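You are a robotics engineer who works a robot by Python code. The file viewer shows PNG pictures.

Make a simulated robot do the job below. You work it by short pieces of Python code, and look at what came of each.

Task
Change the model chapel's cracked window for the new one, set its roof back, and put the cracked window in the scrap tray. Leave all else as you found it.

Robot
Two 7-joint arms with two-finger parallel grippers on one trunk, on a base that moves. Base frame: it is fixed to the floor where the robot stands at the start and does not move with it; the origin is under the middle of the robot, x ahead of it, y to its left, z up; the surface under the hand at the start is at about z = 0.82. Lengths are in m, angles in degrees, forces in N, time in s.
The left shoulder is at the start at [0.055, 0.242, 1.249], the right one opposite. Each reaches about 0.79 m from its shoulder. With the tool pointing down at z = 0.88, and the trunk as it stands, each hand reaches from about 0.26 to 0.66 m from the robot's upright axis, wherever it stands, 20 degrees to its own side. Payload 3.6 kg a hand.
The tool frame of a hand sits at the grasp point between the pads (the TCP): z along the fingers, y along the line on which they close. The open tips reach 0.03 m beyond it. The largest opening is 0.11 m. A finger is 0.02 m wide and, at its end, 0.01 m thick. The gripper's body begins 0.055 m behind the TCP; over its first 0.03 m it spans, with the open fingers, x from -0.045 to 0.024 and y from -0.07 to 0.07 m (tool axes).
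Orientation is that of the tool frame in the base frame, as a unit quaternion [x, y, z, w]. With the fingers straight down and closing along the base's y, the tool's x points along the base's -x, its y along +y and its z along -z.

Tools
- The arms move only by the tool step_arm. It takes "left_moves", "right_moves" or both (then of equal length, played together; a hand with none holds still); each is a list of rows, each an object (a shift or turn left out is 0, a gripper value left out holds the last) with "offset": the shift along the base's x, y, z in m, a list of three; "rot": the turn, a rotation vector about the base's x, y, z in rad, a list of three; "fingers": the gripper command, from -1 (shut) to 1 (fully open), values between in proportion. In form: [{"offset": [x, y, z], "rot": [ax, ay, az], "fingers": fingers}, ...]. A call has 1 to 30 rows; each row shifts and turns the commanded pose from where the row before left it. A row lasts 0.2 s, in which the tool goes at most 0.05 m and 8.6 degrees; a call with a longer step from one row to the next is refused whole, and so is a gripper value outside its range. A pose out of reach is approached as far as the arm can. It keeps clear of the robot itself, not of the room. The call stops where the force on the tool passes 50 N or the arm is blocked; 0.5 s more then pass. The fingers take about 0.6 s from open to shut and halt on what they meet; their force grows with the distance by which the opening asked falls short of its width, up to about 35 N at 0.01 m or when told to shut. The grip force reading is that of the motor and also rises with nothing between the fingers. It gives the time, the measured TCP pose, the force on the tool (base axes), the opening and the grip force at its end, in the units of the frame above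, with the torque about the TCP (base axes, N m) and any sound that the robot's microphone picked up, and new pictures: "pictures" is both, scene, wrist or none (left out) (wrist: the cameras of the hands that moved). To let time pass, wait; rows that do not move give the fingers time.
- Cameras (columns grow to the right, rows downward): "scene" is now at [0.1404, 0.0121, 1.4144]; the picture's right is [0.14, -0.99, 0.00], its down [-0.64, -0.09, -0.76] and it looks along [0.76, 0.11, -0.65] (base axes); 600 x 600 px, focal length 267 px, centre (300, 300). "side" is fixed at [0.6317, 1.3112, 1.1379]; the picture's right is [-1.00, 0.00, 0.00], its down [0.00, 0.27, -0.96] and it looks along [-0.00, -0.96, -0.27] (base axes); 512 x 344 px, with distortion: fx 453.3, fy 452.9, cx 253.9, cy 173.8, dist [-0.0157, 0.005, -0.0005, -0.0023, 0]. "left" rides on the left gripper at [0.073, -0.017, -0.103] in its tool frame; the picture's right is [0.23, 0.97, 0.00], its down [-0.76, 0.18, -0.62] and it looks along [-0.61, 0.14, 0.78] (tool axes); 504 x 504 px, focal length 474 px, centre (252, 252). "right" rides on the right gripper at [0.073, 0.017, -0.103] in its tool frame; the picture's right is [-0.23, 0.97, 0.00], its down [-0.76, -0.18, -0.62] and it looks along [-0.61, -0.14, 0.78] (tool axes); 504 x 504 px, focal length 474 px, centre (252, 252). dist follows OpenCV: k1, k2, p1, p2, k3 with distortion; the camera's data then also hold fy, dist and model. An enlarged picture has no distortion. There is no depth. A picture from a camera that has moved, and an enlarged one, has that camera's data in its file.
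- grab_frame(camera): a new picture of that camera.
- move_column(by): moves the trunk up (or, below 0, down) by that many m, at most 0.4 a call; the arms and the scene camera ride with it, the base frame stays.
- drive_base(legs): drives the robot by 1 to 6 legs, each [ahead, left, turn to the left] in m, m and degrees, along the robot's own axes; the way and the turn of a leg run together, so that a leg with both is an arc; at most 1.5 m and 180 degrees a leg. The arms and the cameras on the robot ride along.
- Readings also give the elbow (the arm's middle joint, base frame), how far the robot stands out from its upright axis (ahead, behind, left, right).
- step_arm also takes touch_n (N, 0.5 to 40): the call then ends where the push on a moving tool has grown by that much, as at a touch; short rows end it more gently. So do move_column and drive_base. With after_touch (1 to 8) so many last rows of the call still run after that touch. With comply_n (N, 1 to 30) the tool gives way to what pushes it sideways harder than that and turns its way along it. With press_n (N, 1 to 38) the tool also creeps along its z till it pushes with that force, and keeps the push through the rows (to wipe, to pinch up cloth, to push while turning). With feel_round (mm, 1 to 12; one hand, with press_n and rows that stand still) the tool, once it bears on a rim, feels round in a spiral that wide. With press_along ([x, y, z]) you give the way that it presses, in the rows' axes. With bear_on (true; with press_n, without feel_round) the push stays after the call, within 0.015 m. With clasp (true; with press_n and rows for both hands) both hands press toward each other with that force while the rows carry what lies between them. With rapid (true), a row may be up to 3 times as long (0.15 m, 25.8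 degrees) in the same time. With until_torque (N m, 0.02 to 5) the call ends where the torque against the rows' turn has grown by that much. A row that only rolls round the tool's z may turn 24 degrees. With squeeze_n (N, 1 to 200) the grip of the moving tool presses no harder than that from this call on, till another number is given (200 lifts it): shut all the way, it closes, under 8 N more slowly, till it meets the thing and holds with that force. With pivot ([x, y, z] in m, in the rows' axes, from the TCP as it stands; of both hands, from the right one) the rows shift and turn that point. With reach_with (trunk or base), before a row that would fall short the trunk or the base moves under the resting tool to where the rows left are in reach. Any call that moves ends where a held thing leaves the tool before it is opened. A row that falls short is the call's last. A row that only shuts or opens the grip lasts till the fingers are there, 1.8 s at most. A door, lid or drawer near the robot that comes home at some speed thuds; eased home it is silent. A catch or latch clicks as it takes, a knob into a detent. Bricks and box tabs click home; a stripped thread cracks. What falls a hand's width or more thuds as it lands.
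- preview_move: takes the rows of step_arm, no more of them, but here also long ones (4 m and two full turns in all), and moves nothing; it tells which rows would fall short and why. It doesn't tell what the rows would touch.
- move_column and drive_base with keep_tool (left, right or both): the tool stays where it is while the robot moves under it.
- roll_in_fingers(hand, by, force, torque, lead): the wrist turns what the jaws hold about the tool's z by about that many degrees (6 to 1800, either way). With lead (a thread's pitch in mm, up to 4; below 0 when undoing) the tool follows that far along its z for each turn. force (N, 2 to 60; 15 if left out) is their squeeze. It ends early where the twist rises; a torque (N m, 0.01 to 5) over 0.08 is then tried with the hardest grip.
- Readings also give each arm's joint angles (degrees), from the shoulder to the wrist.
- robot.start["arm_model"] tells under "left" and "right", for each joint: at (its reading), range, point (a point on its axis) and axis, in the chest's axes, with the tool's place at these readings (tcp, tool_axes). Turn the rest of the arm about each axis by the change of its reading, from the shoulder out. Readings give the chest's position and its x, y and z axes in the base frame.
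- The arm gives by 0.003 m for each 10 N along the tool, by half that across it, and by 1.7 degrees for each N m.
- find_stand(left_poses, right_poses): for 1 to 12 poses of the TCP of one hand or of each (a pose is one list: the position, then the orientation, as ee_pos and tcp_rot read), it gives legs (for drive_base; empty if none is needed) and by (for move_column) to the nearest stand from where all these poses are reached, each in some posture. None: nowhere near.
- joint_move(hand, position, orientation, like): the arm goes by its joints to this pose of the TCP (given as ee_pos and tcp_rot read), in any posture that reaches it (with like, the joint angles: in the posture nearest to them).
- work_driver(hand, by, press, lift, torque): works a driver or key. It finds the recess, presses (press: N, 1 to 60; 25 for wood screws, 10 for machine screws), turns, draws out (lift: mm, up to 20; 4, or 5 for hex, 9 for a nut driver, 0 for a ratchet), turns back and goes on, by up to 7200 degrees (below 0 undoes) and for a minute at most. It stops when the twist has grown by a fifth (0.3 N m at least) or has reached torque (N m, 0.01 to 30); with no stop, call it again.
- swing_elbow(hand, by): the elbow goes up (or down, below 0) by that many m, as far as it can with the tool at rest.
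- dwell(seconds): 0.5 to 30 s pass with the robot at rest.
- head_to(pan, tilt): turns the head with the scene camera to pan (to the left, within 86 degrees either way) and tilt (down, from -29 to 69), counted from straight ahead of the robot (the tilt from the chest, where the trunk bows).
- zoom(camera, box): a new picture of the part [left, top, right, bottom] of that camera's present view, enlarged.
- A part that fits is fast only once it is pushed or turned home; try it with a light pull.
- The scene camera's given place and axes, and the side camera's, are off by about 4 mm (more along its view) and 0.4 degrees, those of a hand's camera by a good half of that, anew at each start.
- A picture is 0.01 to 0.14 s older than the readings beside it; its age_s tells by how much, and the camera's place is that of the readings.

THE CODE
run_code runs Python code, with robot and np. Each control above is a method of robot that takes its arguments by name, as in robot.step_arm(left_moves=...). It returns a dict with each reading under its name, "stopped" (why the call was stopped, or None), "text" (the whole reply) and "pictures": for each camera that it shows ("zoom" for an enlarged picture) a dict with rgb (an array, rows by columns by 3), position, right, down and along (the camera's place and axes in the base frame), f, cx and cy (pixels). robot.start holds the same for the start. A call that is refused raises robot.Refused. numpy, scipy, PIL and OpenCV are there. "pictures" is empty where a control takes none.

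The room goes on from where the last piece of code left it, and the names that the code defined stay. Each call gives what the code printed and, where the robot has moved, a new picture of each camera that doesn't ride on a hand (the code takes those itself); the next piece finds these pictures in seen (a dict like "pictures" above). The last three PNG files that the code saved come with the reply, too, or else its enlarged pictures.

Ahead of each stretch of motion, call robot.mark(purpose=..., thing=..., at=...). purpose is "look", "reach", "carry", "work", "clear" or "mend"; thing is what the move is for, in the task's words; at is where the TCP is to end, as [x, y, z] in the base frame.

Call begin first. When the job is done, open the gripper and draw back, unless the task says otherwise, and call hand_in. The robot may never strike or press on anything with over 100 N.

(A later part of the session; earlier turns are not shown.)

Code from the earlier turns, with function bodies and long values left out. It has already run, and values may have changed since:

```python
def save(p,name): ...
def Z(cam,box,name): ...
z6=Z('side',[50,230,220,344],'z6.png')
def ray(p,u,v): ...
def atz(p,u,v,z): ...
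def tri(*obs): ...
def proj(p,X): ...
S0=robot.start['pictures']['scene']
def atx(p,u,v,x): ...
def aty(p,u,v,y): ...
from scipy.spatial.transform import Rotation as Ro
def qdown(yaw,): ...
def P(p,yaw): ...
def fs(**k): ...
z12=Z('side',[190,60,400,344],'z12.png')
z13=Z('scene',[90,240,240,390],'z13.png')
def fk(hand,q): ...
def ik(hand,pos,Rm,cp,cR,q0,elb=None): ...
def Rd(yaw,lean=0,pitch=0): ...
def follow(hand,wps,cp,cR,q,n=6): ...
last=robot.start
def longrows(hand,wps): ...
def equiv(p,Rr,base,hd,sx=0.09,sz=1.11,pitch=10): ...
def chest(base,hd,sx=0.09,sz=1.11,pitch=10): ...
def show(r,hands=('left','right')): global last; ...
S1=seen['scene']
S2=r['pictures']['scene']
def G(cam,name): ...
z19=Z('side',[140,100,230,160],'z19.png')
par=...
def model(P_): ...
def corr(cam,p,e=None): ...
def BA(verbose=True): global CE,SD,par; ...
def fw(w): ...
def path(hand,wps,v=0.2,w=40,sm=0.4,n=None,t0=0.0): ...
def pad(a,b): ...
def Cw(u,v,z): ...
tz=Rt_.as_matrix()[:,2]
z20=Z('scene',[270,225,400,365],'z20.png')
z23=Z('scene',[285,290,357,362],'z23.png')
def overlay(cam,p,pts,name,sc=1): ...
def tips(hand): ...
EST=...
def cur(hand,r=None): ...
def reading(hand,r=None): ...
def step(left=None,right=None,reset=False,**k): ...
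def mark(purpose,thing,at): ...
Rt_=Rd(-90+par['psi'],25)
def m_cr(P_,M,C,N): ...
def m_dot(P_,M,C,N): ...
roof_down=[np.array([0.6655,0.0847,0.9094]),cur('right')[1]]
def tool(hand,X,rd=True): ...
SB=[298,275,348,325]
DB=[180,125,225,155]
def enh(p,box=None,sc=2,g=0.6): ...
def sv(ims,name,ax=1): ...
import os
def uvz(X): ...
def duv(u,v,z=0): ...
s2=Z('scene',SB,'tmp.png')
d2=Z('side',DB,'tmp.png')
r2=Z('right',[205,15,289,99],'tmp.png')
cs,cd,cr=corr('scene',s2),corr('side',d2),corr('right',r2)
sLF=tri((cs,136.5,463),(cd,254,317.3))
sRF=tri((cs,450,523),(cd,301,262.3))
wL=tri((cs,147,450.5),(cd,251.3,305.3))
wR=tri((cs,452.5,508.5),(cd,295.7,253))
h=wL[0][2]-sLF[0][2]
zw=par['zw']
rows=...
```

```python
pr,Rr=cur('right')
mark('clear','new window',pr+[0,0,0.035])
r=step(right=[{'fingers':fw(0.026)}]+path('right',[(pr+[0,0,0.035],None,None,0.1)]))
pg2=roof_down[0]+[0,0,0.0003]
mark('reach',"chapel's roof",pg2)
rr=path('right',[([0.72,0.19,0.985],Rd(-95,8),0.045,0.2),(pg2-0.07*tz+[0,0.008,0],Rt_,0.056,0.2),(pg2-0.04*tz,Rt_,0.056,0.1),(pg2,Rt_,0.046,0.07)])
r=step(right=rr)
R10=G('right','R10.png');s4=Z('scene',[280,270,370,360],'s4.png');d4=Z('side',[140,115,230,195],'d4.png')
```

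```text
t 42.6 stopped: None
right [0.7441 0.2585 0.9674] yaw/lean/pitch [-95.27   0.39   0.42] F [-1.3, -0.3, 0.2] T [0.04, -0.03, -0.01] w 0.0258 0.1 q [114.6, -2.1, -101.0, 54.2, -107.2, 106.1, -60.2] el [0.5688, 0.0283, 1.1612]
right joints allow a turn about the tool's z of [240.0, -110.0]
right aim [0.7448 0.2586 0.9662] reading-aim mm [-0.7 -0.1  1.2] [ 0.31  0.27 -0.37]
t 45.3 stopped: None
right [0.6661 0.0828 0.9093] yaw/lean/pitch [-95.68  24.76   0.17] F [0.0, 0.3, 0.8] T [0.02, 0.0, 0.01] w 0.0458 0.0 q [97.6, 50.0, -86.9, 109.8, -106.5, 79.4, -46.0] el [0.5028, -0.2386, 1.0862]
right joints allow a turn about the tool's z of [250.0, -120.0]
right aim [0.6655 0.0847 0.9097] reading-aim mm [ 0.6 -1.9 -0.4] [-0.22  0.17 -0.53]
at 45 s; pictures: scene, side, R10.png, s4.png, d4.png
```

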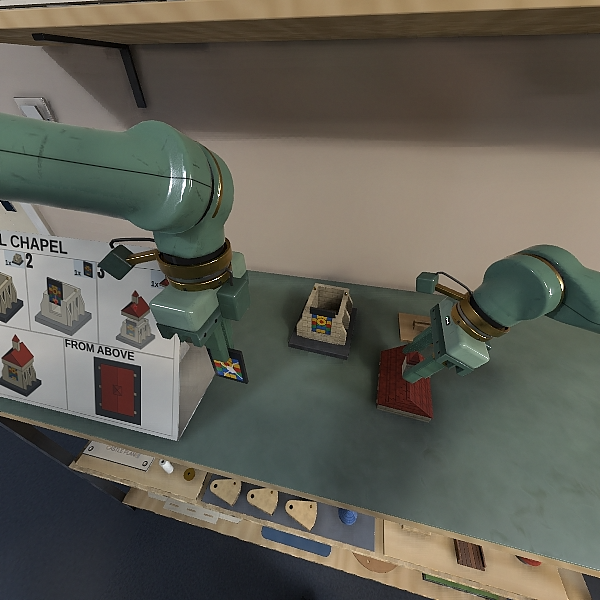

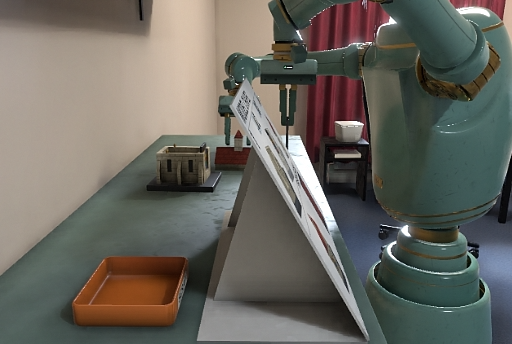

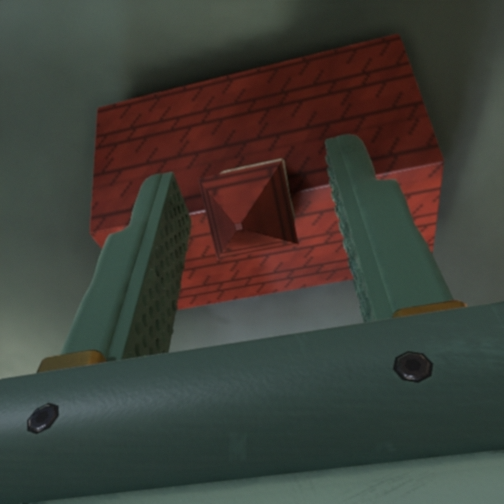

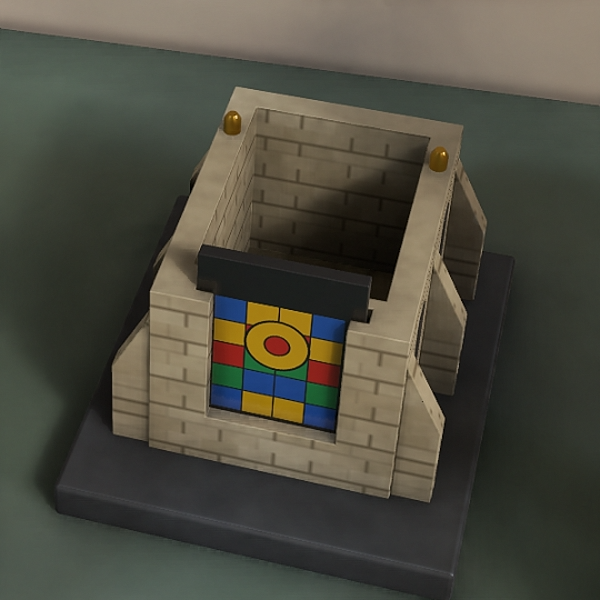

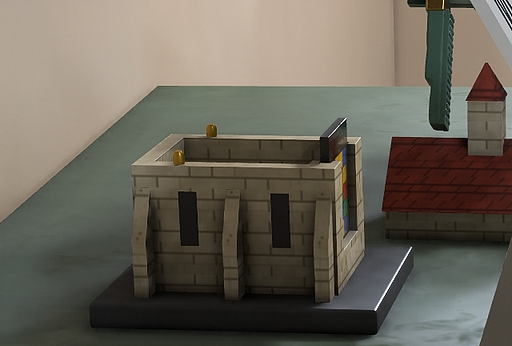

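```python
r=step(right=[{'offset':duv(-1.0,0,0),'rot':[0,0,float(np.radians(0.55))],'fingers':fw(0.04)},{'fingers':-1}],squeeze_n=25)
R11=G('right','R11.png')
assert 0.02<r['right_grip_width']<0.036 and r['right_grip_force']>12
pr,Rr=cur('right');pseat=np.array([0.7905,0.2486,0.9934])
mark('carry',"chapel's roof",pseat)
rr=path('right',[(pr+[0,0,0.035],None,None,0.09),([0.70,0.115,1.008],None,None,0.16),(pseat+[-0.03,-0.08,0.034],Rt_,None,0.16),(pseat+[0,0,0.032],Rt_,None,0.13),(pseat+[0,0,0.019],Rt_,None,0.04)])
r=step(right=rr)
R12=G('right','R12.png');s5=Z('scene',[280,255,380,355],'s5.png');d5=Z('side',[140,100,230,160],'d5.png')
```

```text
t 46.2 stopped: None
right [0.6651 0.0846 0.909 ] yaw/lean/pitch [-94.88  24.75   0.33] F [-1.7, -0.9, 1.2] T [-0.04, 0.0, 0.02] w 0.0328 23.6 q [97.5, 50.0, -86.9, 109.8, -106.3, 79.5, -46.7] el [0.5028, -0.2386, 1.0862]
right joints allow a turn about the tool's z of [250.0, -120.0]
right aim [0.6646 0.0845 0.9096] reading-aim mm [ 0.5  0.1 -0.6] [-0.18  0.29 -0.13]
t 49.3 stopped: None
right [0.791  0.2489 1.0105] yaw/lean/pitch [-95.18  24.84   0.14] F [-0.2, 0.9, -3.8] T [0.0, -0.01, -0.04] w 0.0328 22.5 q [110.1, 8.7, -86.1, 55.2, -100.7, 92.6, -62.7] el [0.577, -0.0322, 1.1451]
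right joints allow a turn about the tool's z of [240.0, -110.0]
right aim [0.7905 0.2486 1.0124] reading-aim mm [ 0.5  0.3 -1.9] [-0.15  0.14 -0.04]
at 49 s; pictures: scene, side, R12.png, s5.png, d5.png
```

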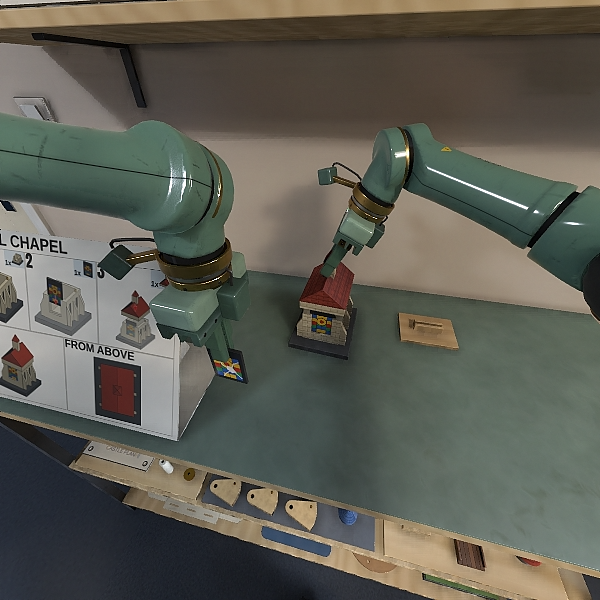

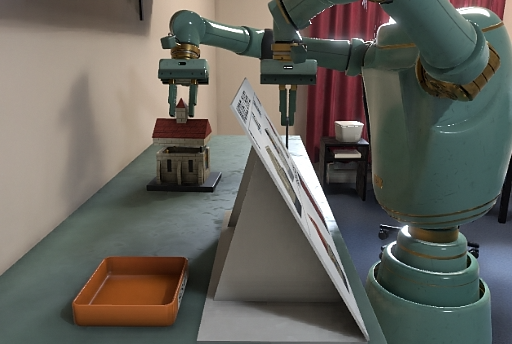

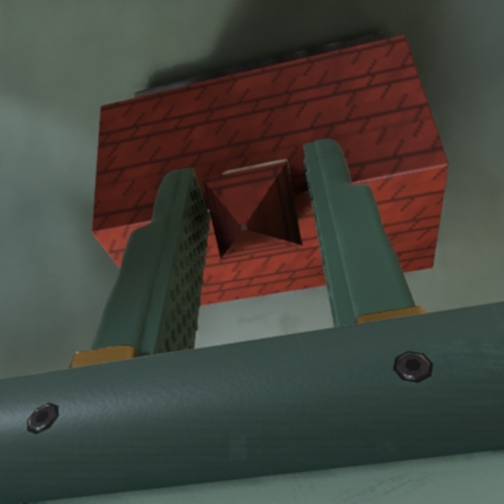

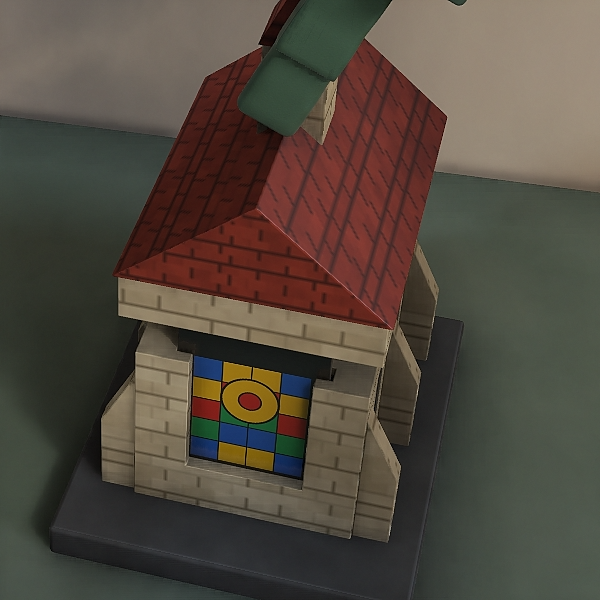

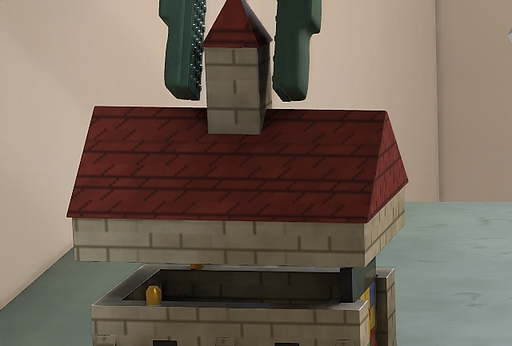

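```python
def T2(pa,pb,A,B): return {k:uvz(tri((corr('scene',pa),*A[k]),(corr('side',pb),*B[k]))[0]) for k in A}
old=T2(z23,z19,dict(eFL=(118,153),eFR=(499,227),rF=(313,62)),dict(eFL=(367,268),eFR=(409,226),rF=(387,155)))
new=T2(s5,d5,dict(eFL=(113,275),eFR=(393,329),rF=(256,207)),dict(eFL=(366,222),eFR=(408,180),rF=(386,110)))
for k in old: print(k,old[k].round(2),(new[k]-old[k]).round(2))
for k,a,b_,z in(('wFL',(146,394),(135,492),par['zb']),('wFR',(446,458),(351,538),par['zb']),('oL',(218,355),(188,464),par['zo']),('oR',(378,389),(302,488),par['zo'])):
    print(k,(uvz(atz(corr('scene',s5),*b_,z))-uvz(atz(corr('scene',z23),*a,z))).round(2))
print('eBR',(uvz(atz(corr('scene',s5),447,117,par['ze']+0.019))-uvz(atz(corr('scene',z20),379,243,par['ze']))).round(2))
print('eBL',(uvz(atz(corr('scene',s5),205,78,par['ze']+0.019))-uvz(atz(corr('scene',z20),210,215,par['ze']))).round(2))
```

```text
eFL [-60.07  45.44 921.41] [-0.17  0.56 18.6 ]
eFR [-60.49 -45.41 920.8 ] [-0.68  0.96 19.57]
rF [-60.33   0.25 959.2 ] [-0.41  0.78 18.27]
wFL [ 0.23  0.11 -0.  ]
wFR [0.26 0.31 0.  ]
oL [ 0.25 -0.27 -0.  ]
oR [0.35 0.3  0.  ]
eBR [-0.9   0.33 19.  ]
eBL [-0.69  0.19 19.  ]
at 49 s; pictures: none, as the robot has not moved
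```

```python
rows=[{'offset':duv(0.5,-0.5,-2)}]+[{'offset':duv(0,0,-2.5)}]*6+[{'offset':duv(0,0,-1.6)}]*4
r=step(right=rows,touch_n=6)
R13=G('right','R13.png');s6=Z('scene',[285,290,357,362],'s6.png');d6=Z('side',[140,100,230,160],'tmp.png');os.remove('tmp.png')
sv([enh(z19,None,1.5,0.8),enh(d6,None,1.5,0.8)],'c1.png',0)
```

```text
t 52.1 stopped: stopped in row 11 (right hand): the force on the tool changed by as much as was asked; the commanded pose now lies on the row's line, as far along as the tool got
right [0.7914 0.2488 0.9934] yaw/lean/pitch [-95.11  24.93   0.22] F [0.9, -0.5, -0.5] T [0.07, 0.05, 0.04] w 0.0328 23.3 q [108.1, 9.1, -86.3, 56.0, -101.0, 90.6, -62.0] el [0.5749, -0.0317, 1.1347]
right joints allow a turn about the tool's z of [240.0, -110.0]
stopped in row 11 (right hand) the force on the tool changed by as much as was asked; the commanded pose now lies on the row's line, as far along as the tool got
right aim [0.791  0.2481 0.9887] reading-aim mm [0.4 0.7 4.7] [-0.02  0.18  0.06]
at 52 s; pictures: scene, side, R13.png, s6.png, c1.png
```

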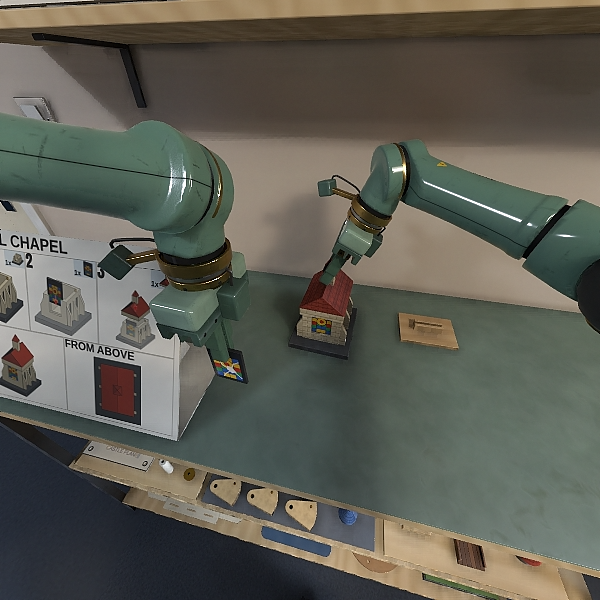

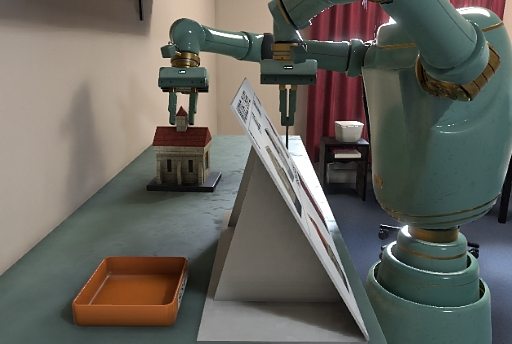

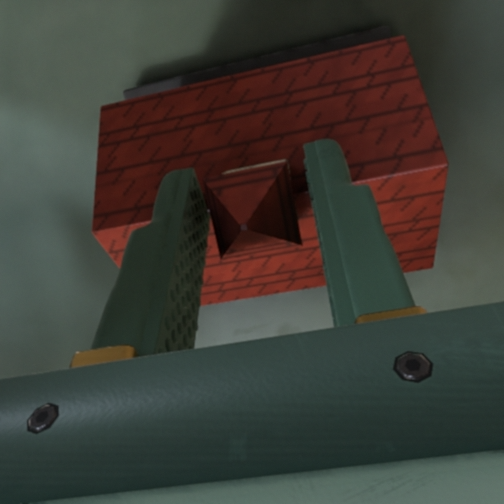

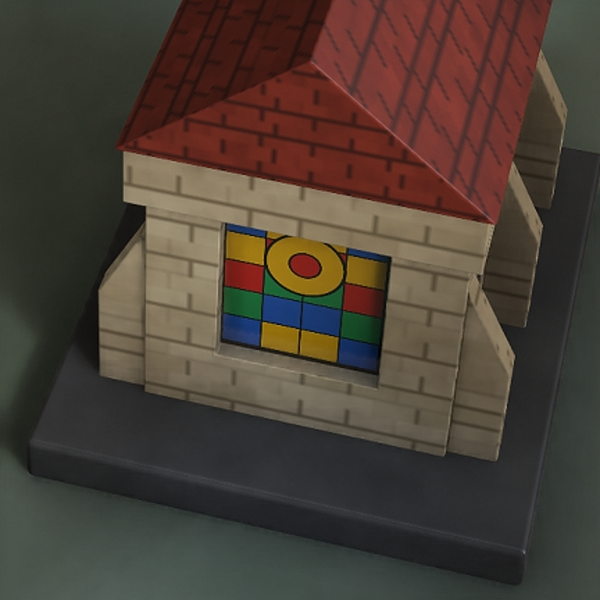

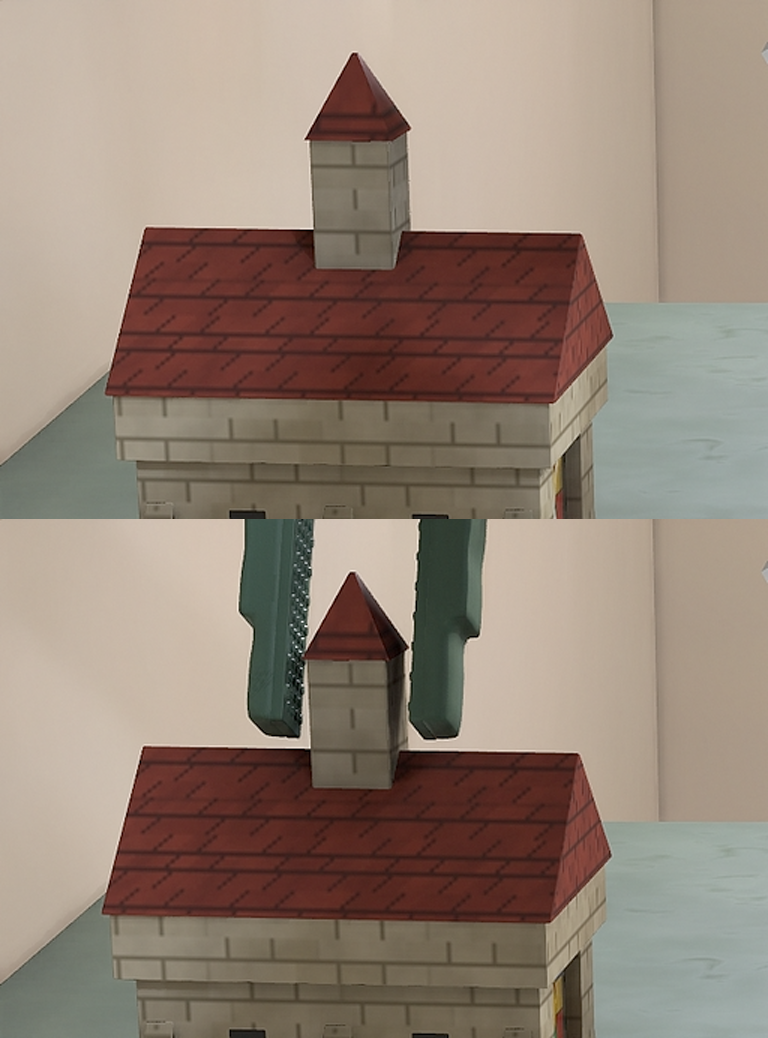

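```python
c6=corr('side',z6)
for z in (0.85,0.853): print([atz(c6,*uv,z) for uv in [(64,226),(372,226),(417,81),(167,81)]])
print([atz(c6,*uv,0.821) for uv in [(75,291),(372,291)]])
print('card',tri((corr('scene',z13),229,69),(corr('side',z12),196,22)),aty(corr('side',z12),178,54,0.87))
Rp=Rd(-180,0,32);print(Rp.as_matrix())
if Rp.as_matrix()[1,2]<0: Rp=Rd(-180,0,-32)
tzp=Rp.as_matrix()[:,2];edge=np.array([0.785,0.812,0.827]);pp=edge-0.0805*tzp;print(pp,tzp)
def clear(q,cp,cR):
    t,Rt,pts=fk('left',q);W=cp+pts@cR.T
    S=np.concatenate([np.linspace(W[1],W[3],15),np.linspace(W[3],W[5],25)])
    d=np.sqrt((S[:,0]-0.65)**2+(S[:,2]-1.083)**2+np.maximum(0,np.maximum(0.45-S[:,1],S[:,1]-0.875))**2)
    return d.min().round(3),W[5].round(3)
cpn=np.array(last['chest position']);cRn=np.array(last['chest axes']).T
ph=np.array([0.735,0.395,1.035])
q0=follow('left',[('fwd',ph,Rd(-95))],cpn,cRn,last['left_joint angles']);print(clear(q0,cpn,cRn))
for bb,hh in [([0.145,0.55],-30),([0.145,0.62],-30),([0.145,0.6],-40)]:
    cp,cR=chest(bb,hh,0.102,1.109,13);t,Rt,_=fk('left',q0);print(bb,hh,'hand',cp+cR@t,clear(q0,cp,cR))
    q=q0
    for w in [('over',pp+[-0.005,-0.02,0.11],Rp),('down',pp,Rp)]:
        q=follow('left',[w],cp,cR,q);print('   ',clear(q,cp,cR))
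print(fs(left_poses=[list(map(float,pp))+list(map(float,Rp.as_quat()))]))
```

```text
[array([0.8387, 0.8391, 0.85  ]), array([0.7202, 0.8389, 0.85  ]), array([0.7198, 0.7137, 0.85  ]), array([0.838 , 0.7141, 0.85  ])]
[array([0.8365, 0.8439, 0.853 ]), array([0.7192, 0.8438, 0.853 ]), array([0.7188, 0.7199, 0.853 ]), array([0.8358, 0.7202, 0.853 ])]
[array([0.8376, 0.8387, 0.821 ]), array([0.7215, 0.8386, 0.821 ])]
card (array([0.6409, 0.4528, 1.0836]), [0.0002, 0.0002]) [0.6496 0.87   1.0857]
[[ 1.      0.     -0.    ]
 [ 0.     -0.848   0.5299]
 [ 0.     -0.5299 -0.848 ]]
[0.785  0.7693 0.8953] [-0.      0.5299 -0.848 ]
left fwd [ 128.   24. -109.   74.  148. -108.  -18.] 0.0 [0.504 0.569 1.219]
(np.float64(0.14), array([0.735, 0.395, 1.225]))
[0.145, 0.55] -30 hand [0.7383 0.3874 1.0379] (np.float64(0.131), array([0.738, 0.388, 1.228]))
left over [ 135.   67. -120.   99.  150. -154.  -59.] 0.0 [0.607 0.881 1.17 ]
    (np.float64(0.086), array([0.78 , 0.649, 1.166]))
left down [ 113.   71. -111.   99.  123. -133.  -74.] 0.0 [0.609 0.89  1.116]
    (np.float64(0.019), array([0.785, 0.669, 1.056]))
[0.145, 0.62] -30 hand [0.7383 0.4574 1.0379] (np.float64(0.131), array([0.738, 0.458, 1.228]))
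left over [ 131.   55. -119.   95.  152. -149.  -56.] 0.0 [0.632 0.897 1.187]
    (np.float64(0.101), array([0.78 , 0.649, 1.166]))
left down [ 111.   60. -110.   95.  129. -134.  -66.] 0.0 [0.638 0.91  1.12 ]
    (np.float64(0.029), array([0.785, 0.669, 1.056]))
[0.145, 0.6] -40 hand [0.701  0.3368 1.0379] (np.float64(0.126), array([0.701, 0.337, 1.228]))
left over [ 152.   76. -136.  105.  160. -164.  -45.] 0.0 [0.63  0.896 1.164]
    (np.float64(0.081), array([0.78 , 0.649, 1.166]))
left down [ 127.   81. -125.  105.  126. -135.  -68.] 0.0 [0.63  0.905 1.119]
    (np.float64(0.026), array([0.785, 0.669, 1.056]))
('legs: [[0.0, 0.075, 0.0], [0.0, 0.0, -15.0]] by: -0.1', 0.6)
at 52 s; pictures: scene, side
```

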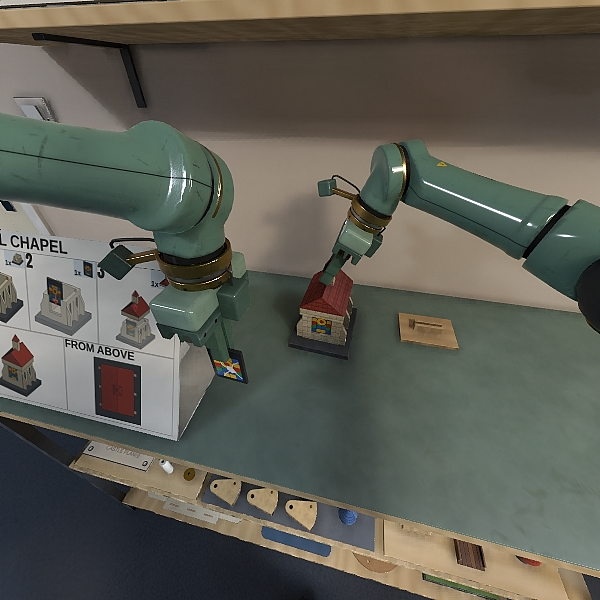

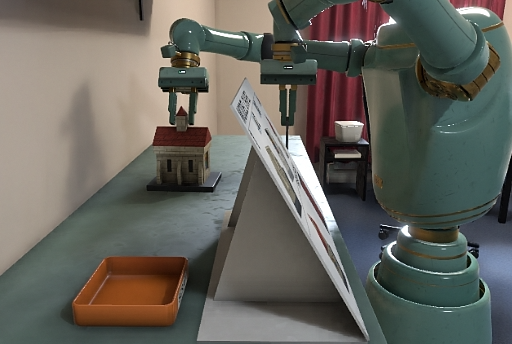

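```python
import io,contextlib
for yw,pt in [(-180,-32),(0,32)]:
  Rp=Rd(yw,0,pt);tzp=Rp.as_matrix()[:,2];edge=np.array([0.78,0.745,0.827]);pp=edge-0.0805*tzp;print('==',yw,pp,tzp)
  for bb,hh,tr in [([0.145,0.62],-30,(0.102,1.109,13)),([0.145,0.70],-30,(0.102,1.109,13)),([0.145,0.70],-20,(0.102,1.109,13)),([0.145,0.75],-10,(0.102,1.109,13)),([0.145,0.62],-30,(0.058,1.25,5.5))]:
    cp,cR=chest(bb,hh,0.102,1.109,13);t,Rt,_=fk('left',q0);h0=cp+cR@t;R0=Ro.from_matrix(cR@Rt)
    cp,cR=chest(bb,hh,*tr);q,e,el=ik('left',h0,R0.as_matrix(),cp,cR,q0)
    print(bb,hh,tr,'hand',h0.round(3))
    for w in [('over',pp+[-0.02,-0.02,0.12],Rp),('down',pp,Rp)]:
        q=follow('left',[w],cp,cR,q);print('   ',clear(q,cp,cR))
z40=Z('scene',[0,150,150,300],'z40.png')
sv([enh(S0,[0,150,100,400],3,0.8),enh(S1,[0,150,100,400],3,0.8)],'c1.png')
```

```text
== -180 [0.78   0.7877 0.8953] [ 0.     -0.5299 -0.848 ]
[0.145, 0.62] -30 (0.102, 1.109, 13) hand [0.738 0.457 1.038]
left over [ 121.   90.  -95.  102.  146.  -97. -107.] 0.0 [0.533 1.035 1.111]
    (np.float64(0.092), array([0.76 , 0.868, 1.176]))
left down [ 110.   90. -106.   97.  138.  -75. -131.] 0.0 [0.534 1.035 1.1  ]
    (np.float64(0.079), array([0.78 , 0.888, 1.056]))
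[0.145, 0.7] -30 (0.102, 1.109, 13) hand [0.738 0.537 1.038]
left over [ 115.   81.  -91.  105.  139.  -89. -100.] 0.0 [0.573 1.082 1.121]
    (np.float64(0.11), array([0.76 , 0.868, 1.176]))
left down [ 102.   81.  -98.  100.  131.  -69. -121.] 0.0 [0.571 1.084 1.1  ]
    (np.float64(0.1), array([0.78 , 0.888, 1.056]))
[0.145, 0.7] -20 (0.102, 1.109, 13) hand [0.757 0.643 1.038]
left over [ 107.   63.  -83.   97.  138.  -89. -100.] 0.0 [0.572 1.082 1.122]
    (np.float64(0.11), array([0.76 , 0.868, 1.176]))
left down [  93.   63.  -85.   92.  129.  -74. -117.] 0.0 [0.569 1.085 1.078]
    (np.float64(0.1), array([0.78 , 0.888, 1.056]))
[0.145, 0.75] -10 (0.102, 1.109, 13) hand [0.758 0.8   1.038]
left over [104.  37. -79.  83. 134. -90. -98.] 0.0 [0.578 1.086 1.116]
    (np.float64(0.11), array([0.76 , 0.868, 1.176]))
left down [  91.   38.  -79.   79.  124.  -80. -112.] 0.0 [0.572 1.09  1.054]
    (np.float64(0.104), array([0.78 , 0.888, 1.056]))
[0.145, 0.62] -30 (0.058, 1.25, 5.5) hand [0.738 0.457 1.038]
left over [  92.   83.  -99.   93.  136.  -69. -131.] 0.0 [0.529 1.03  1.24 ]
    (np.float64(0.126), array([0.76 , 0.868, 1.176]))
left down [  76.   73. -102.   76.  144.  -55. -156.] 0.0 [0.556 0.997 1.204]
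    (np.float64(0.076), array([0.78 , 0.888, 1.056]))
== 0 [0.78   0.7877 0.8953] [ 0.     -0.5299 -0.848 ]
[0.145, 0.62] -30 (0.102, 1.109, 13) hand [0.738 0.457 1.038]
left over [ 151.   91. -124.  102.  146.  -97.   73.] 0.0 [0.533 1.035 1.11 ]
    (np.float64(0.092), array([0.76 , 0.868, 1.176]))
left down [ 141.   90. -136.   97.  138.  -76.   49.] 0.0 [0.534 1.035 1.1  ]
    (np.float64(0.079), array([0.78 , 0.888, 1.056]))
[0.145, 0.7] -30 (0.102, 1.109, 13) hand [0.738 0.537 1.038]
left over [ 151.   78. -131.  105.  143.  -80.   73.] 0.0 [0.567 1.083 1.155]
    (np.float64(0.117), array([0.76 , 0.868, 1.176]))
left down [ 135.   78. -136.  100.  136.  -61.   53.] 0.0 [0.575 1.079 1.131]
    (np.float64(0.098), array([0.78 , 0.888, 1.056]))
[0.145, 0.7] -20 (0.102, 1.109, 13) hand [0.757 0.643 1.038]
left over [ 143.   57. -132.   97.  152.  -68.   60.] 0.0 [0.557 1.072 1.212]
    (np.float64(0.126), array([0.76 , 0.868, 1.176]))
left down [ 126.   57. -132.   92.  146.  -55.   46.] 0.0 [0.577 1.067 1.16 ]
    (np.float64(0.096), array([0.78 , 0.888, 1.056]))
[0.145, 0.75] -10 (0.102, 1.109, 13) hand [0.758 0.8   1.038]
left over [ 134.   31. -127.   83.  162.  -62.   55.] 0.0 [0.557 1.066 1.233]
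    (np.float64(0.13), array([0.76 , 0.868, 1.176]))
left down [ 119.   32. -128.   78.  155.  -53.   44.] 0.0 [0.579 1.066 1.165]
    (np.float64(0.097), array([0.78 , 0.888, 1.056]))
[0.145, 0.62] -30 (0.058, 1.25, 5.5) hand [0.738 0.457 1.038]
left over [ 117.   81. -128.   93.  139.  -64.   45.] 0.0 [0.532 1.027 1.258]
    (np.float64(0.129), array([0.76 , 0.868, 1.176]))
left down [  93.   71. -126.   76.  155.  -50.   16.] 0.0 [0.567 0.987 1.226]
    (np.float64(0.08), array([0.78 , 0.888, 1.056]))
at 52 s; pictures: z40.png, c1.png
```

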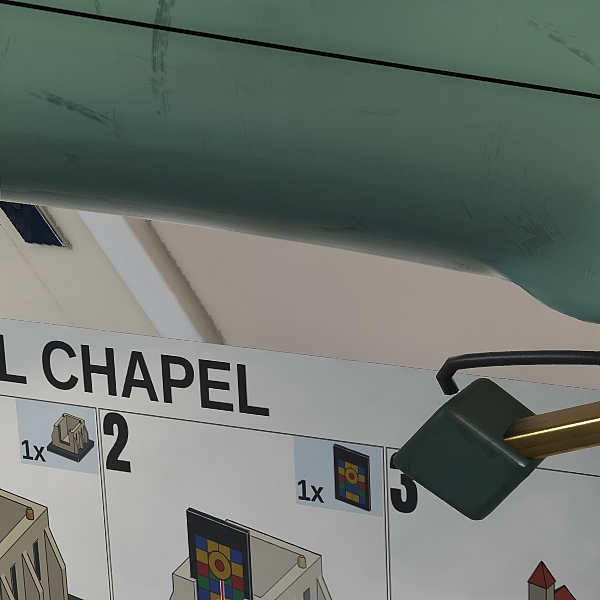

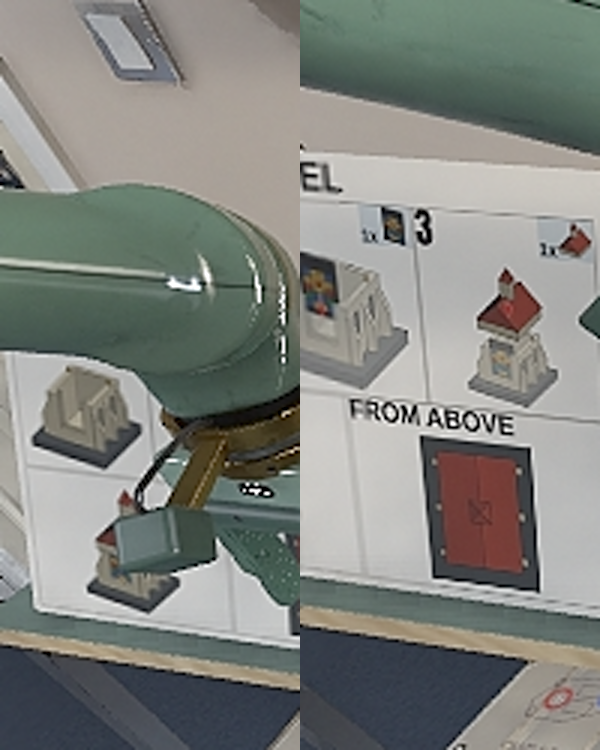

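```python
pr,Rr=cur('right')
mark('clear',"chapel's roof",[0.56,0.02,1.06])
rr=[{'fingers':fw(0.056)}]+path('right',[(pr-0.06*tz,None,None,0.12),([0.765,0.17,1.06],None,None,0.2),([0.56,0.02,1.06],Rd(-95,10),None,0.23)])
r=step(right=rr)
Rp=Rd(-180,0,-32);tzp=Rp.as_matrix()[:,2];edge=np.array([0.779,0.742,0.827]);pp=edge-0.0805*tzp
mark('carry','cracked window',pp)
lr=path('left',[([0.62,0.345,1.035],Rd(-115),None),([0.70,0.35,1.035],Rd(-142),None),([0.745,0.385,1.032],Rd(-161.6),None)])
print(robot.preview_move(left_moves=lr)['text'])
s7=Z('scene',[270,250,385,365],'s7.png')
r=step(left=lr)
print('bracket',tri((corr('scene',S2),36,38),(corr('scene',S1),0,52)),atz(corr('scene',S2),36,41,1.303))
```

```text
t 55.4 stopped: None
right [0.5603 0.0187 1.0603] yaw/lean/pitch [-95.1   10.17  -0.28] F [0.0, 0.4, 0.0] T [-0.01, 0.01, 0.03] w 0.0559 0.0 q [125.6, 59.6, -85.5, 126.6, -101.2, 112.3, -47.9] el [0.4499, -0.2742, 1.1719]
right joints allow a turn about the tool's z of [220.0, -120.0]
right aim [0.56 0.02 1.06] reading-aim mm [ 0.3 -1.3  0.3] [ 0.14 -0.29 -0.15]
every row is in reach
t 58.0 stopped: None
left [0.7449 0.3852 1.0317] yaw/lean/pitch [-161.81    0.15    0.21] F [0.8, -0.2, 0.2] T [0.01, 0.01, -0.05] w 0.0041 22.1 q [116.7, 23.4, -90.5, 71.0, 142.3, -122.4, -74.6] el [0.5242, 0.5638, 1.175]
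left joints allow a turn about the tool's z of [120.0, -270.0]
left aim [0.745 0.385 1.032] reading-aim mm [-0.1  0.2 -0.3] [ 0.24 -0.08 -0.21]
bracket (array([0.9694, 0.8679, 1.326 ]), [0.0122, 0.0122]) [0.685  0.5841 1.303 ]
at 58 s; pictures: scene, side, s7.png
```

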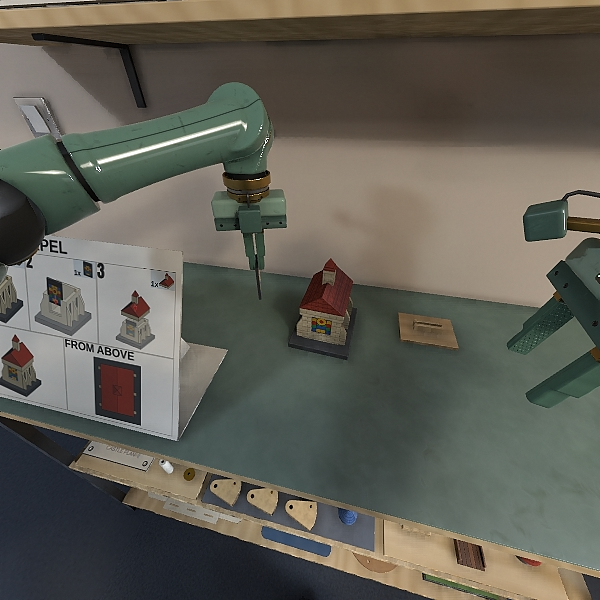

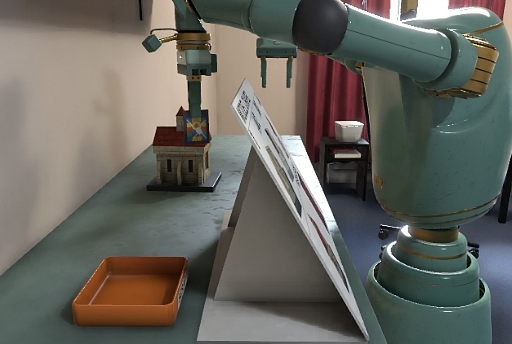

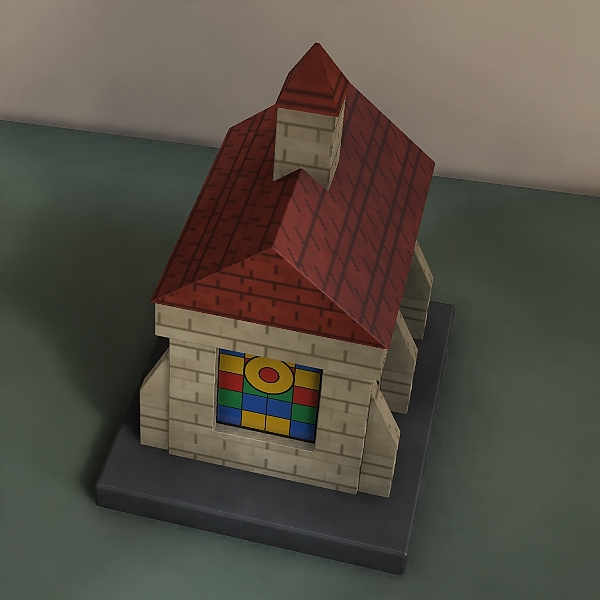

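```python
Sc=corr('scene',seen['scene'])
print('wrist top',atx(Sc,235,82,0.745),atx(Sc,235,82,0.71))
bw=atx(Sc,128,48,0.975);print('bracket wall',bw,atx(Sc,142,108,0.98),'front',aty(Sc,34,40,bw[1]))
print('forearm underside',aty(Sc,160,179,0.465),atx(Sc,160,179,0.645))
x0,y0,h0=last['robot x, y, heading'];print(x0,y0,h0,last['stands out'])
th=np.radians(-15-h0);d=np.array([0.143-x0,0.73-y0,0])
leg=Ro.from_euler('z',-(np.radians(h0)+th/2)).apply(d)*(th/2)/np.sin(th/2);print(leg)
hl=Ro.from_euler('z',-h0,degrees=True).apply(cur('left')[0]-[x0,y0,0]);hr=Ro.from_euler('z',-h0,degrees=True).apply(cur('right')[0]-[x0,y0,0])
pos=np.array([x0,y0,0.]);hh=np.radians(h0)
for i in range(6):
    pos=pos+Ro.from_euler('z',hh+th/12).apply(leg/6);hh+=th/6
    print(pos[:2],pos+Ro.from_euler('z',hh).apply(hl),pos+Ro.from_euler('z',hh).apply(hr))
print([proj(corr('scene',S1),X).round(0) for X in ([0.4,1.0,0],[0.15,1.0,0],[0.4,0.7,0],[0.1,0.7,0])])
```

```text
wrist top [0.745  0.3859 1.2665] [0.71   0.3718 1.267 ]
bracket wall [0.975  0.6885 1.3141] [0.98   0.7021 1.2196] front [0.7817 0.6885 1.3106]
forearm underside [0.6586 0.465  1.1741] [0.645  0.4545 1.1784]
0.1512 0.2033 3.4 [0.696, 0.29, 0.405, 0.559]
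[-0.0616  0.5254  0.    ]
[0.1381 0.2905] [0.7407 0.4402 1.032 ] [0.5366 0.0849 1.0602]
[0.1296 0.3783] [0.7394 0.4955 1.032 ] [0.5166 0.1517 1.0602]
[0.1259 0.4664] [0.7411 0.5508 1.032 ] [0.5002 0.2194 1.0602]
[0.1269 0.5545] [0.7457 0.6059 1.0319] [0.4874 0.2879 1.0601]
[0.1326 0.6425] [0.7533 0.6608 1.032 ] [0.4783 0.357  1.0602]
[0.143  0.7301] [0.7638 0.7151 1.032 ] [0.473  0.4264 1.0602]
[array([ 63., 489.]), array([  2., 577.]), array([132., 501.]), array([ 72., 620.])]
at 58 s; pictures: none, as the robot has not moved
```

```python
mark('carry','cracked window',pp)
r=robot.drive_base(legs=[[float(leg[0]),float(leg[1]),float(np.degrees(th))]]);show(r);print(r['robot x, y, heading'])
for h in('left','right'): EST[h]=[*reading(h),1]
L5=G('left','L5.png')
```

```text
t 61.4 stopped: None
left [0.7619 0.705  1.0329] yaw/lean/pitch [179.54   0.23  -0.11] F [-0.9, -0.5, -0.6] T [0.03, -0.01, 0.01] w 0.0041 21.4 q [116.6, 23.7, -90.3, 71.4, 142.3, -122.2, -74.6] el [0.6067, 0.9476, 1.1734]
right [0.4719 0.4163 1.0603] yaw/lean/pitch [-113.66   10.06   -0.13] F [0.4, -0.4, -0.7] T [0.02, 0.02, 0.04] w 0.0559 0.1 q [125.7, 59.5, -85.6, 126.5, -101.2, 112.3, -48.0] el [0.2713, 0.1772, 1.1769]
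[0.1464, 0.7218, -15.1]
at 61 s; pictures: scene, side, L5.png
```

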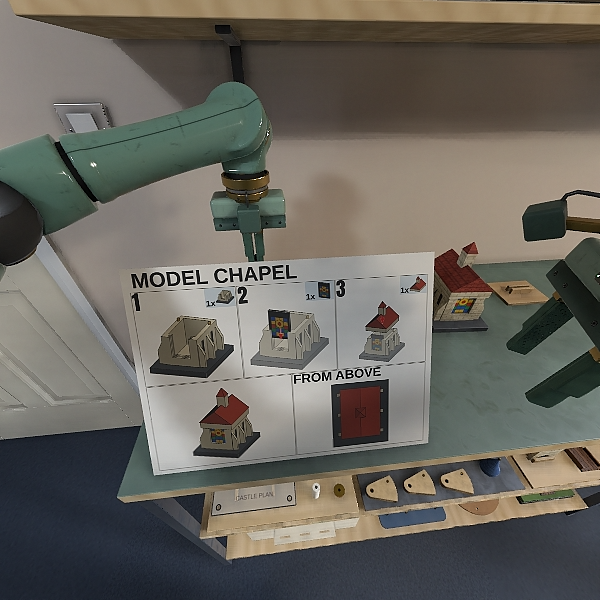

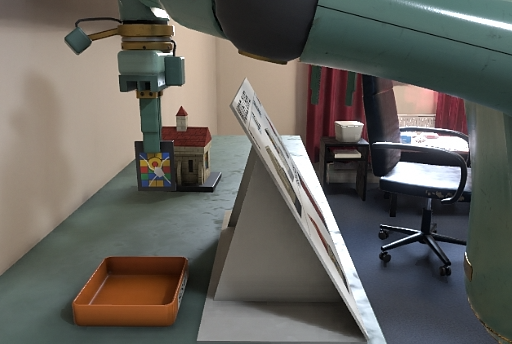

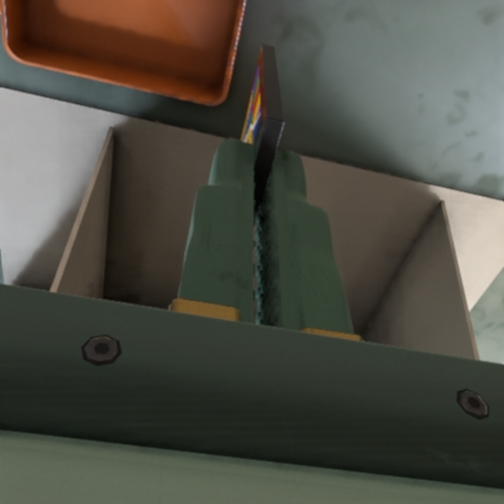

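```python
cl=corr('left',L5);a=atz(cl,224,108,0.85);b_=atz(cl,10,59,0.85);print(a,b_,atz(cl,246,0,0.85))
assert abs(a[0]-0.72)<0.008 and abs(a[1]-0.715)<0.01
edge=np.array([0.779,(a[1]+0.714)/2+0.025,0.827]);pp=edge-0.0805*tzp
lr=path('left',[(pp+[0,0,0.11],Rp,None,0.15),(pp+[0,0,0.06],Rp,None,0.1)])
print(robot.preview_move(left_moves=lr+[{'offset':[0,0,-0.035]}]*2)['text'])
r=step(left=lr)
def clr(r): return clear(r['left_joint angles'],np.array(r['chest position']),np.array(r['chest axes']).T)
print(clr(r));L6=G('left','L6.png')
```

```text
[0.7227 0.7131 0.85  ] [0.7244 0.8393 0.85  ] [0.7842 0.7125 0.85  ]
every row is in reach
t 63.6 stopped: None
left [0.7805 0.7826 0.9554] yaw/lean/pitch [-179.97    0.11  -31.8 ] F [0.1, -0.9, 0.4] T [0.02, 0.0, 0.01] w 0.0041 21.8 q [90.8, 49.3, -69.0, 86.5, 128.4, -91.0, -103.4] el [0.5765, 1.0797, 1.0645]
left joints allow a turn about the tool's z of [100.0, -310.0]
left aim [0.779  0.7812 0.9553] reading-aim mm [1.5 1.4 0.1] [ 0.2  -0.11  0.03]
(np.float64(0.099), array([0.781, 0.883, 1.117]))
at 64 s; pictures: scene, side, L6.png
```

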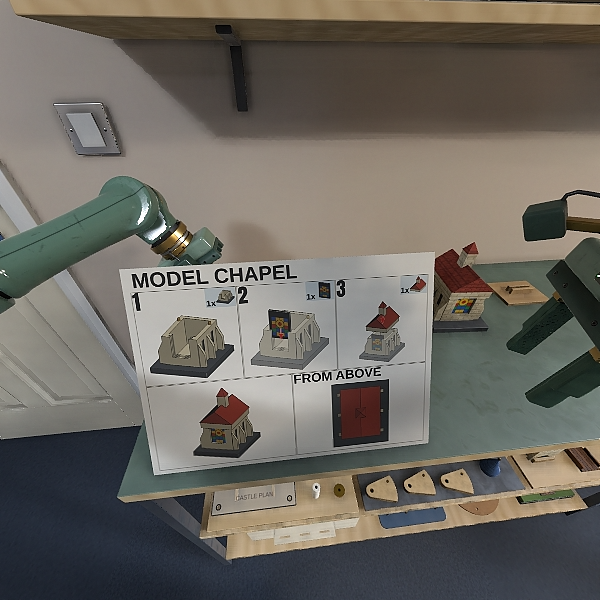

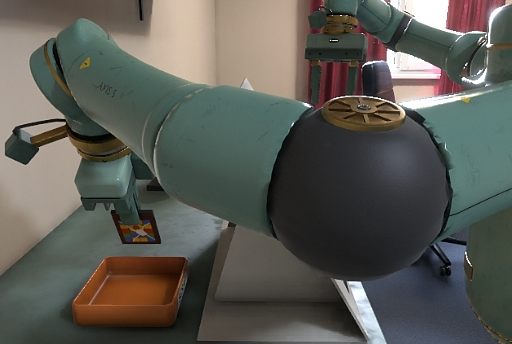

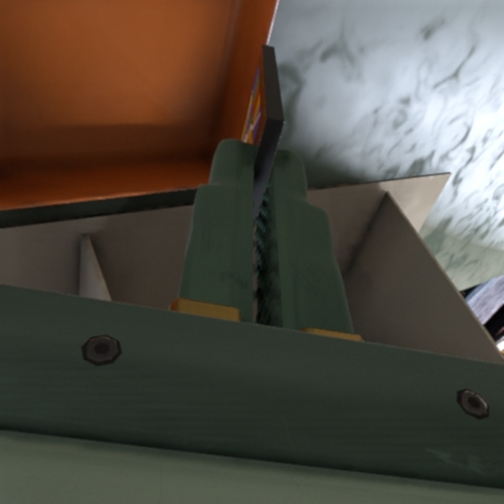

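```python
pl,Rl=cur('left')
r=step(left=path('left',[(pl+[0.001,0,-0.05],None,None,0.08)]));print(clr(r))
assert not r['stopped']
r=step(left=[{'offset':[0,0,-0.003]}]*5,touch_n=2)
L7=G('left','L7.png');d7=Z('side',[50,220,220,344],'d7.png')
```

```text
t 65.2 stopped: None
left [0.7813 0.7831 0.9052] yaw/lean/pitch [-179.92   -0.14  -32.16] F [-0.1, -0.5, -0.2] T [0.02, 0.0, 0.03] w 0.0041 21.9 q [85.4, 49.4, -70.2, 85.9, 124.1, -84.3, -109.0] el [0.5686, 1.0843, 1.0451]
left joints allow a turn about the tool's z of [70.0, -310.0]
left aim [0.7807 0.7819 0.9053] reading-aim mm [ 0.6  1.2 -0.1] [-0.26  0.2   0.06]
(np.float64(0.1), array([0.781, 0.885, 1.065]))
t 66.6 stopped: stopped in row 4 (left hand): the force on the tool changed by as much as was asked; the commanded pose now lies on the row's line, as far along as the tool got
left [0.7816 0.7829 0.8984] yaw/lean/pitch [-179.92   -0.14  -32.16] F [0.2, 0.3, 0.5] T [0.02, 0.0, 0.01] w 0.0041 22.0 q [84.6, 49.2, -70.1, 85.8, 123.4, -83.7, -109.5] el [0.5715, 1.0839, 1.0409]
left joints allow a turn about the tool's z of [70.0, -310.0]
stopped in row 4 (left hand) the force on the tool changed by as much as was asked; the commanded pose now lies on the row's line, as far along as the tool got
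left aim [0.7809 0.7823 0.8903] reading-aim mm [0.7 0.6 8.1] [-0.17  0.13  0.04]
at 67 s; pictures: scene, side, L7.png, d7.png
```

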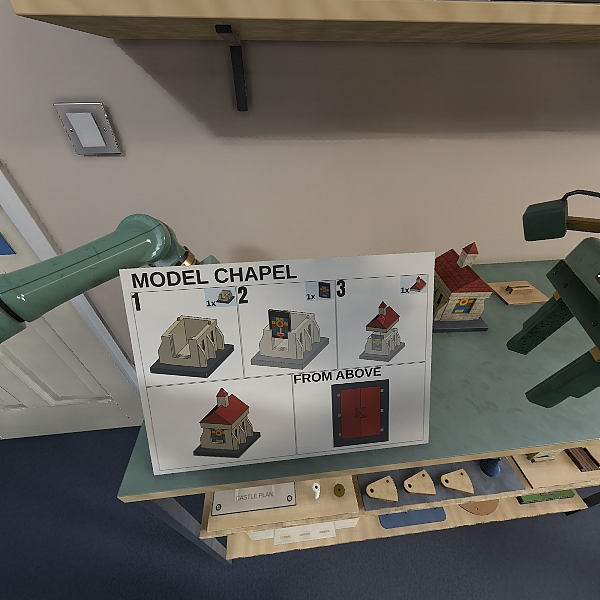

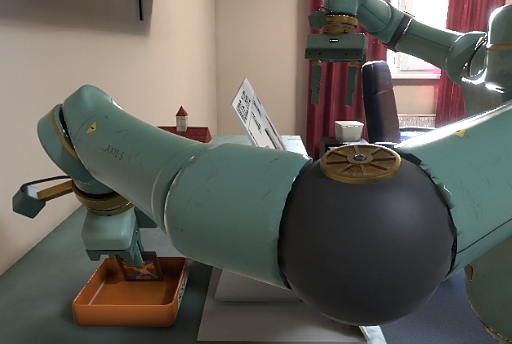

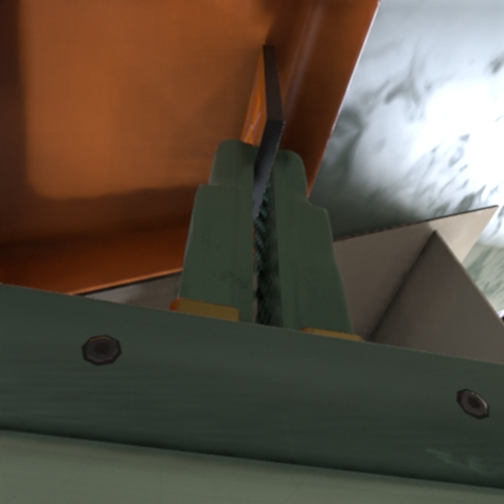

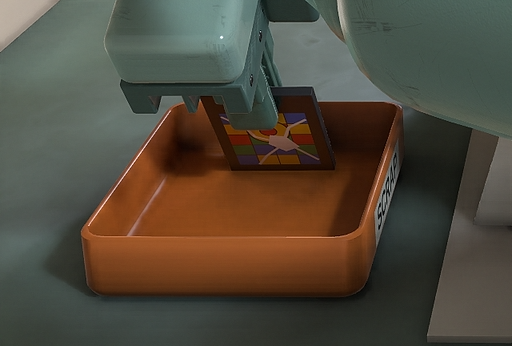

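```python
pl,Rl=cur('left');pe=pl-0.04*tzp+[0,0.01,0.075]
mark('clear','cracked window',pe)
rows=[{'fingers':fw(w),'offset':[0,0,0.0003]} for w in (0.016,0.034,0.052,0.07,0.084)]+path('left',[(pl-0.015*tzp,None,None,0.04),(pl-0.04*tzp,None,None,0.1),(pe,None,None,0.14)])
r=step(left=rows);print(clr(r))
L8=G('left','L8.png');d8=Z('side',[50,220,220,344],'d8.png');s8=Z('scene',[410,230,520,340],'s8.png')
```

```text
t 70.6 stopped: None
left [0.7801 0.8129 1.0077] yaw/lean/pitch [-179.84   -0.28  -32.27] F [0.2, 0.2, 0.6] T [0.01, -0.01, 0.01] w 0.084 0.2 q [96.3, 52.5, -67.7, 85.9, 136.5, -99.1, -100.8] el [0.5721, 1.1023, 1.0924]
left joints allow a turn about the tool's z of [110.0, -300.0]
left aim [0.7816 0.8141 1.0088] reading-aim mm [-1.5 -1.2 -1.1] [-0.11  0.14  0.08]
(np.float64(0.131), array([0.78 , 0.914, 1.168]))
at 71 s; pictures: scene, side, L8.png, d8.png, s8.png
```

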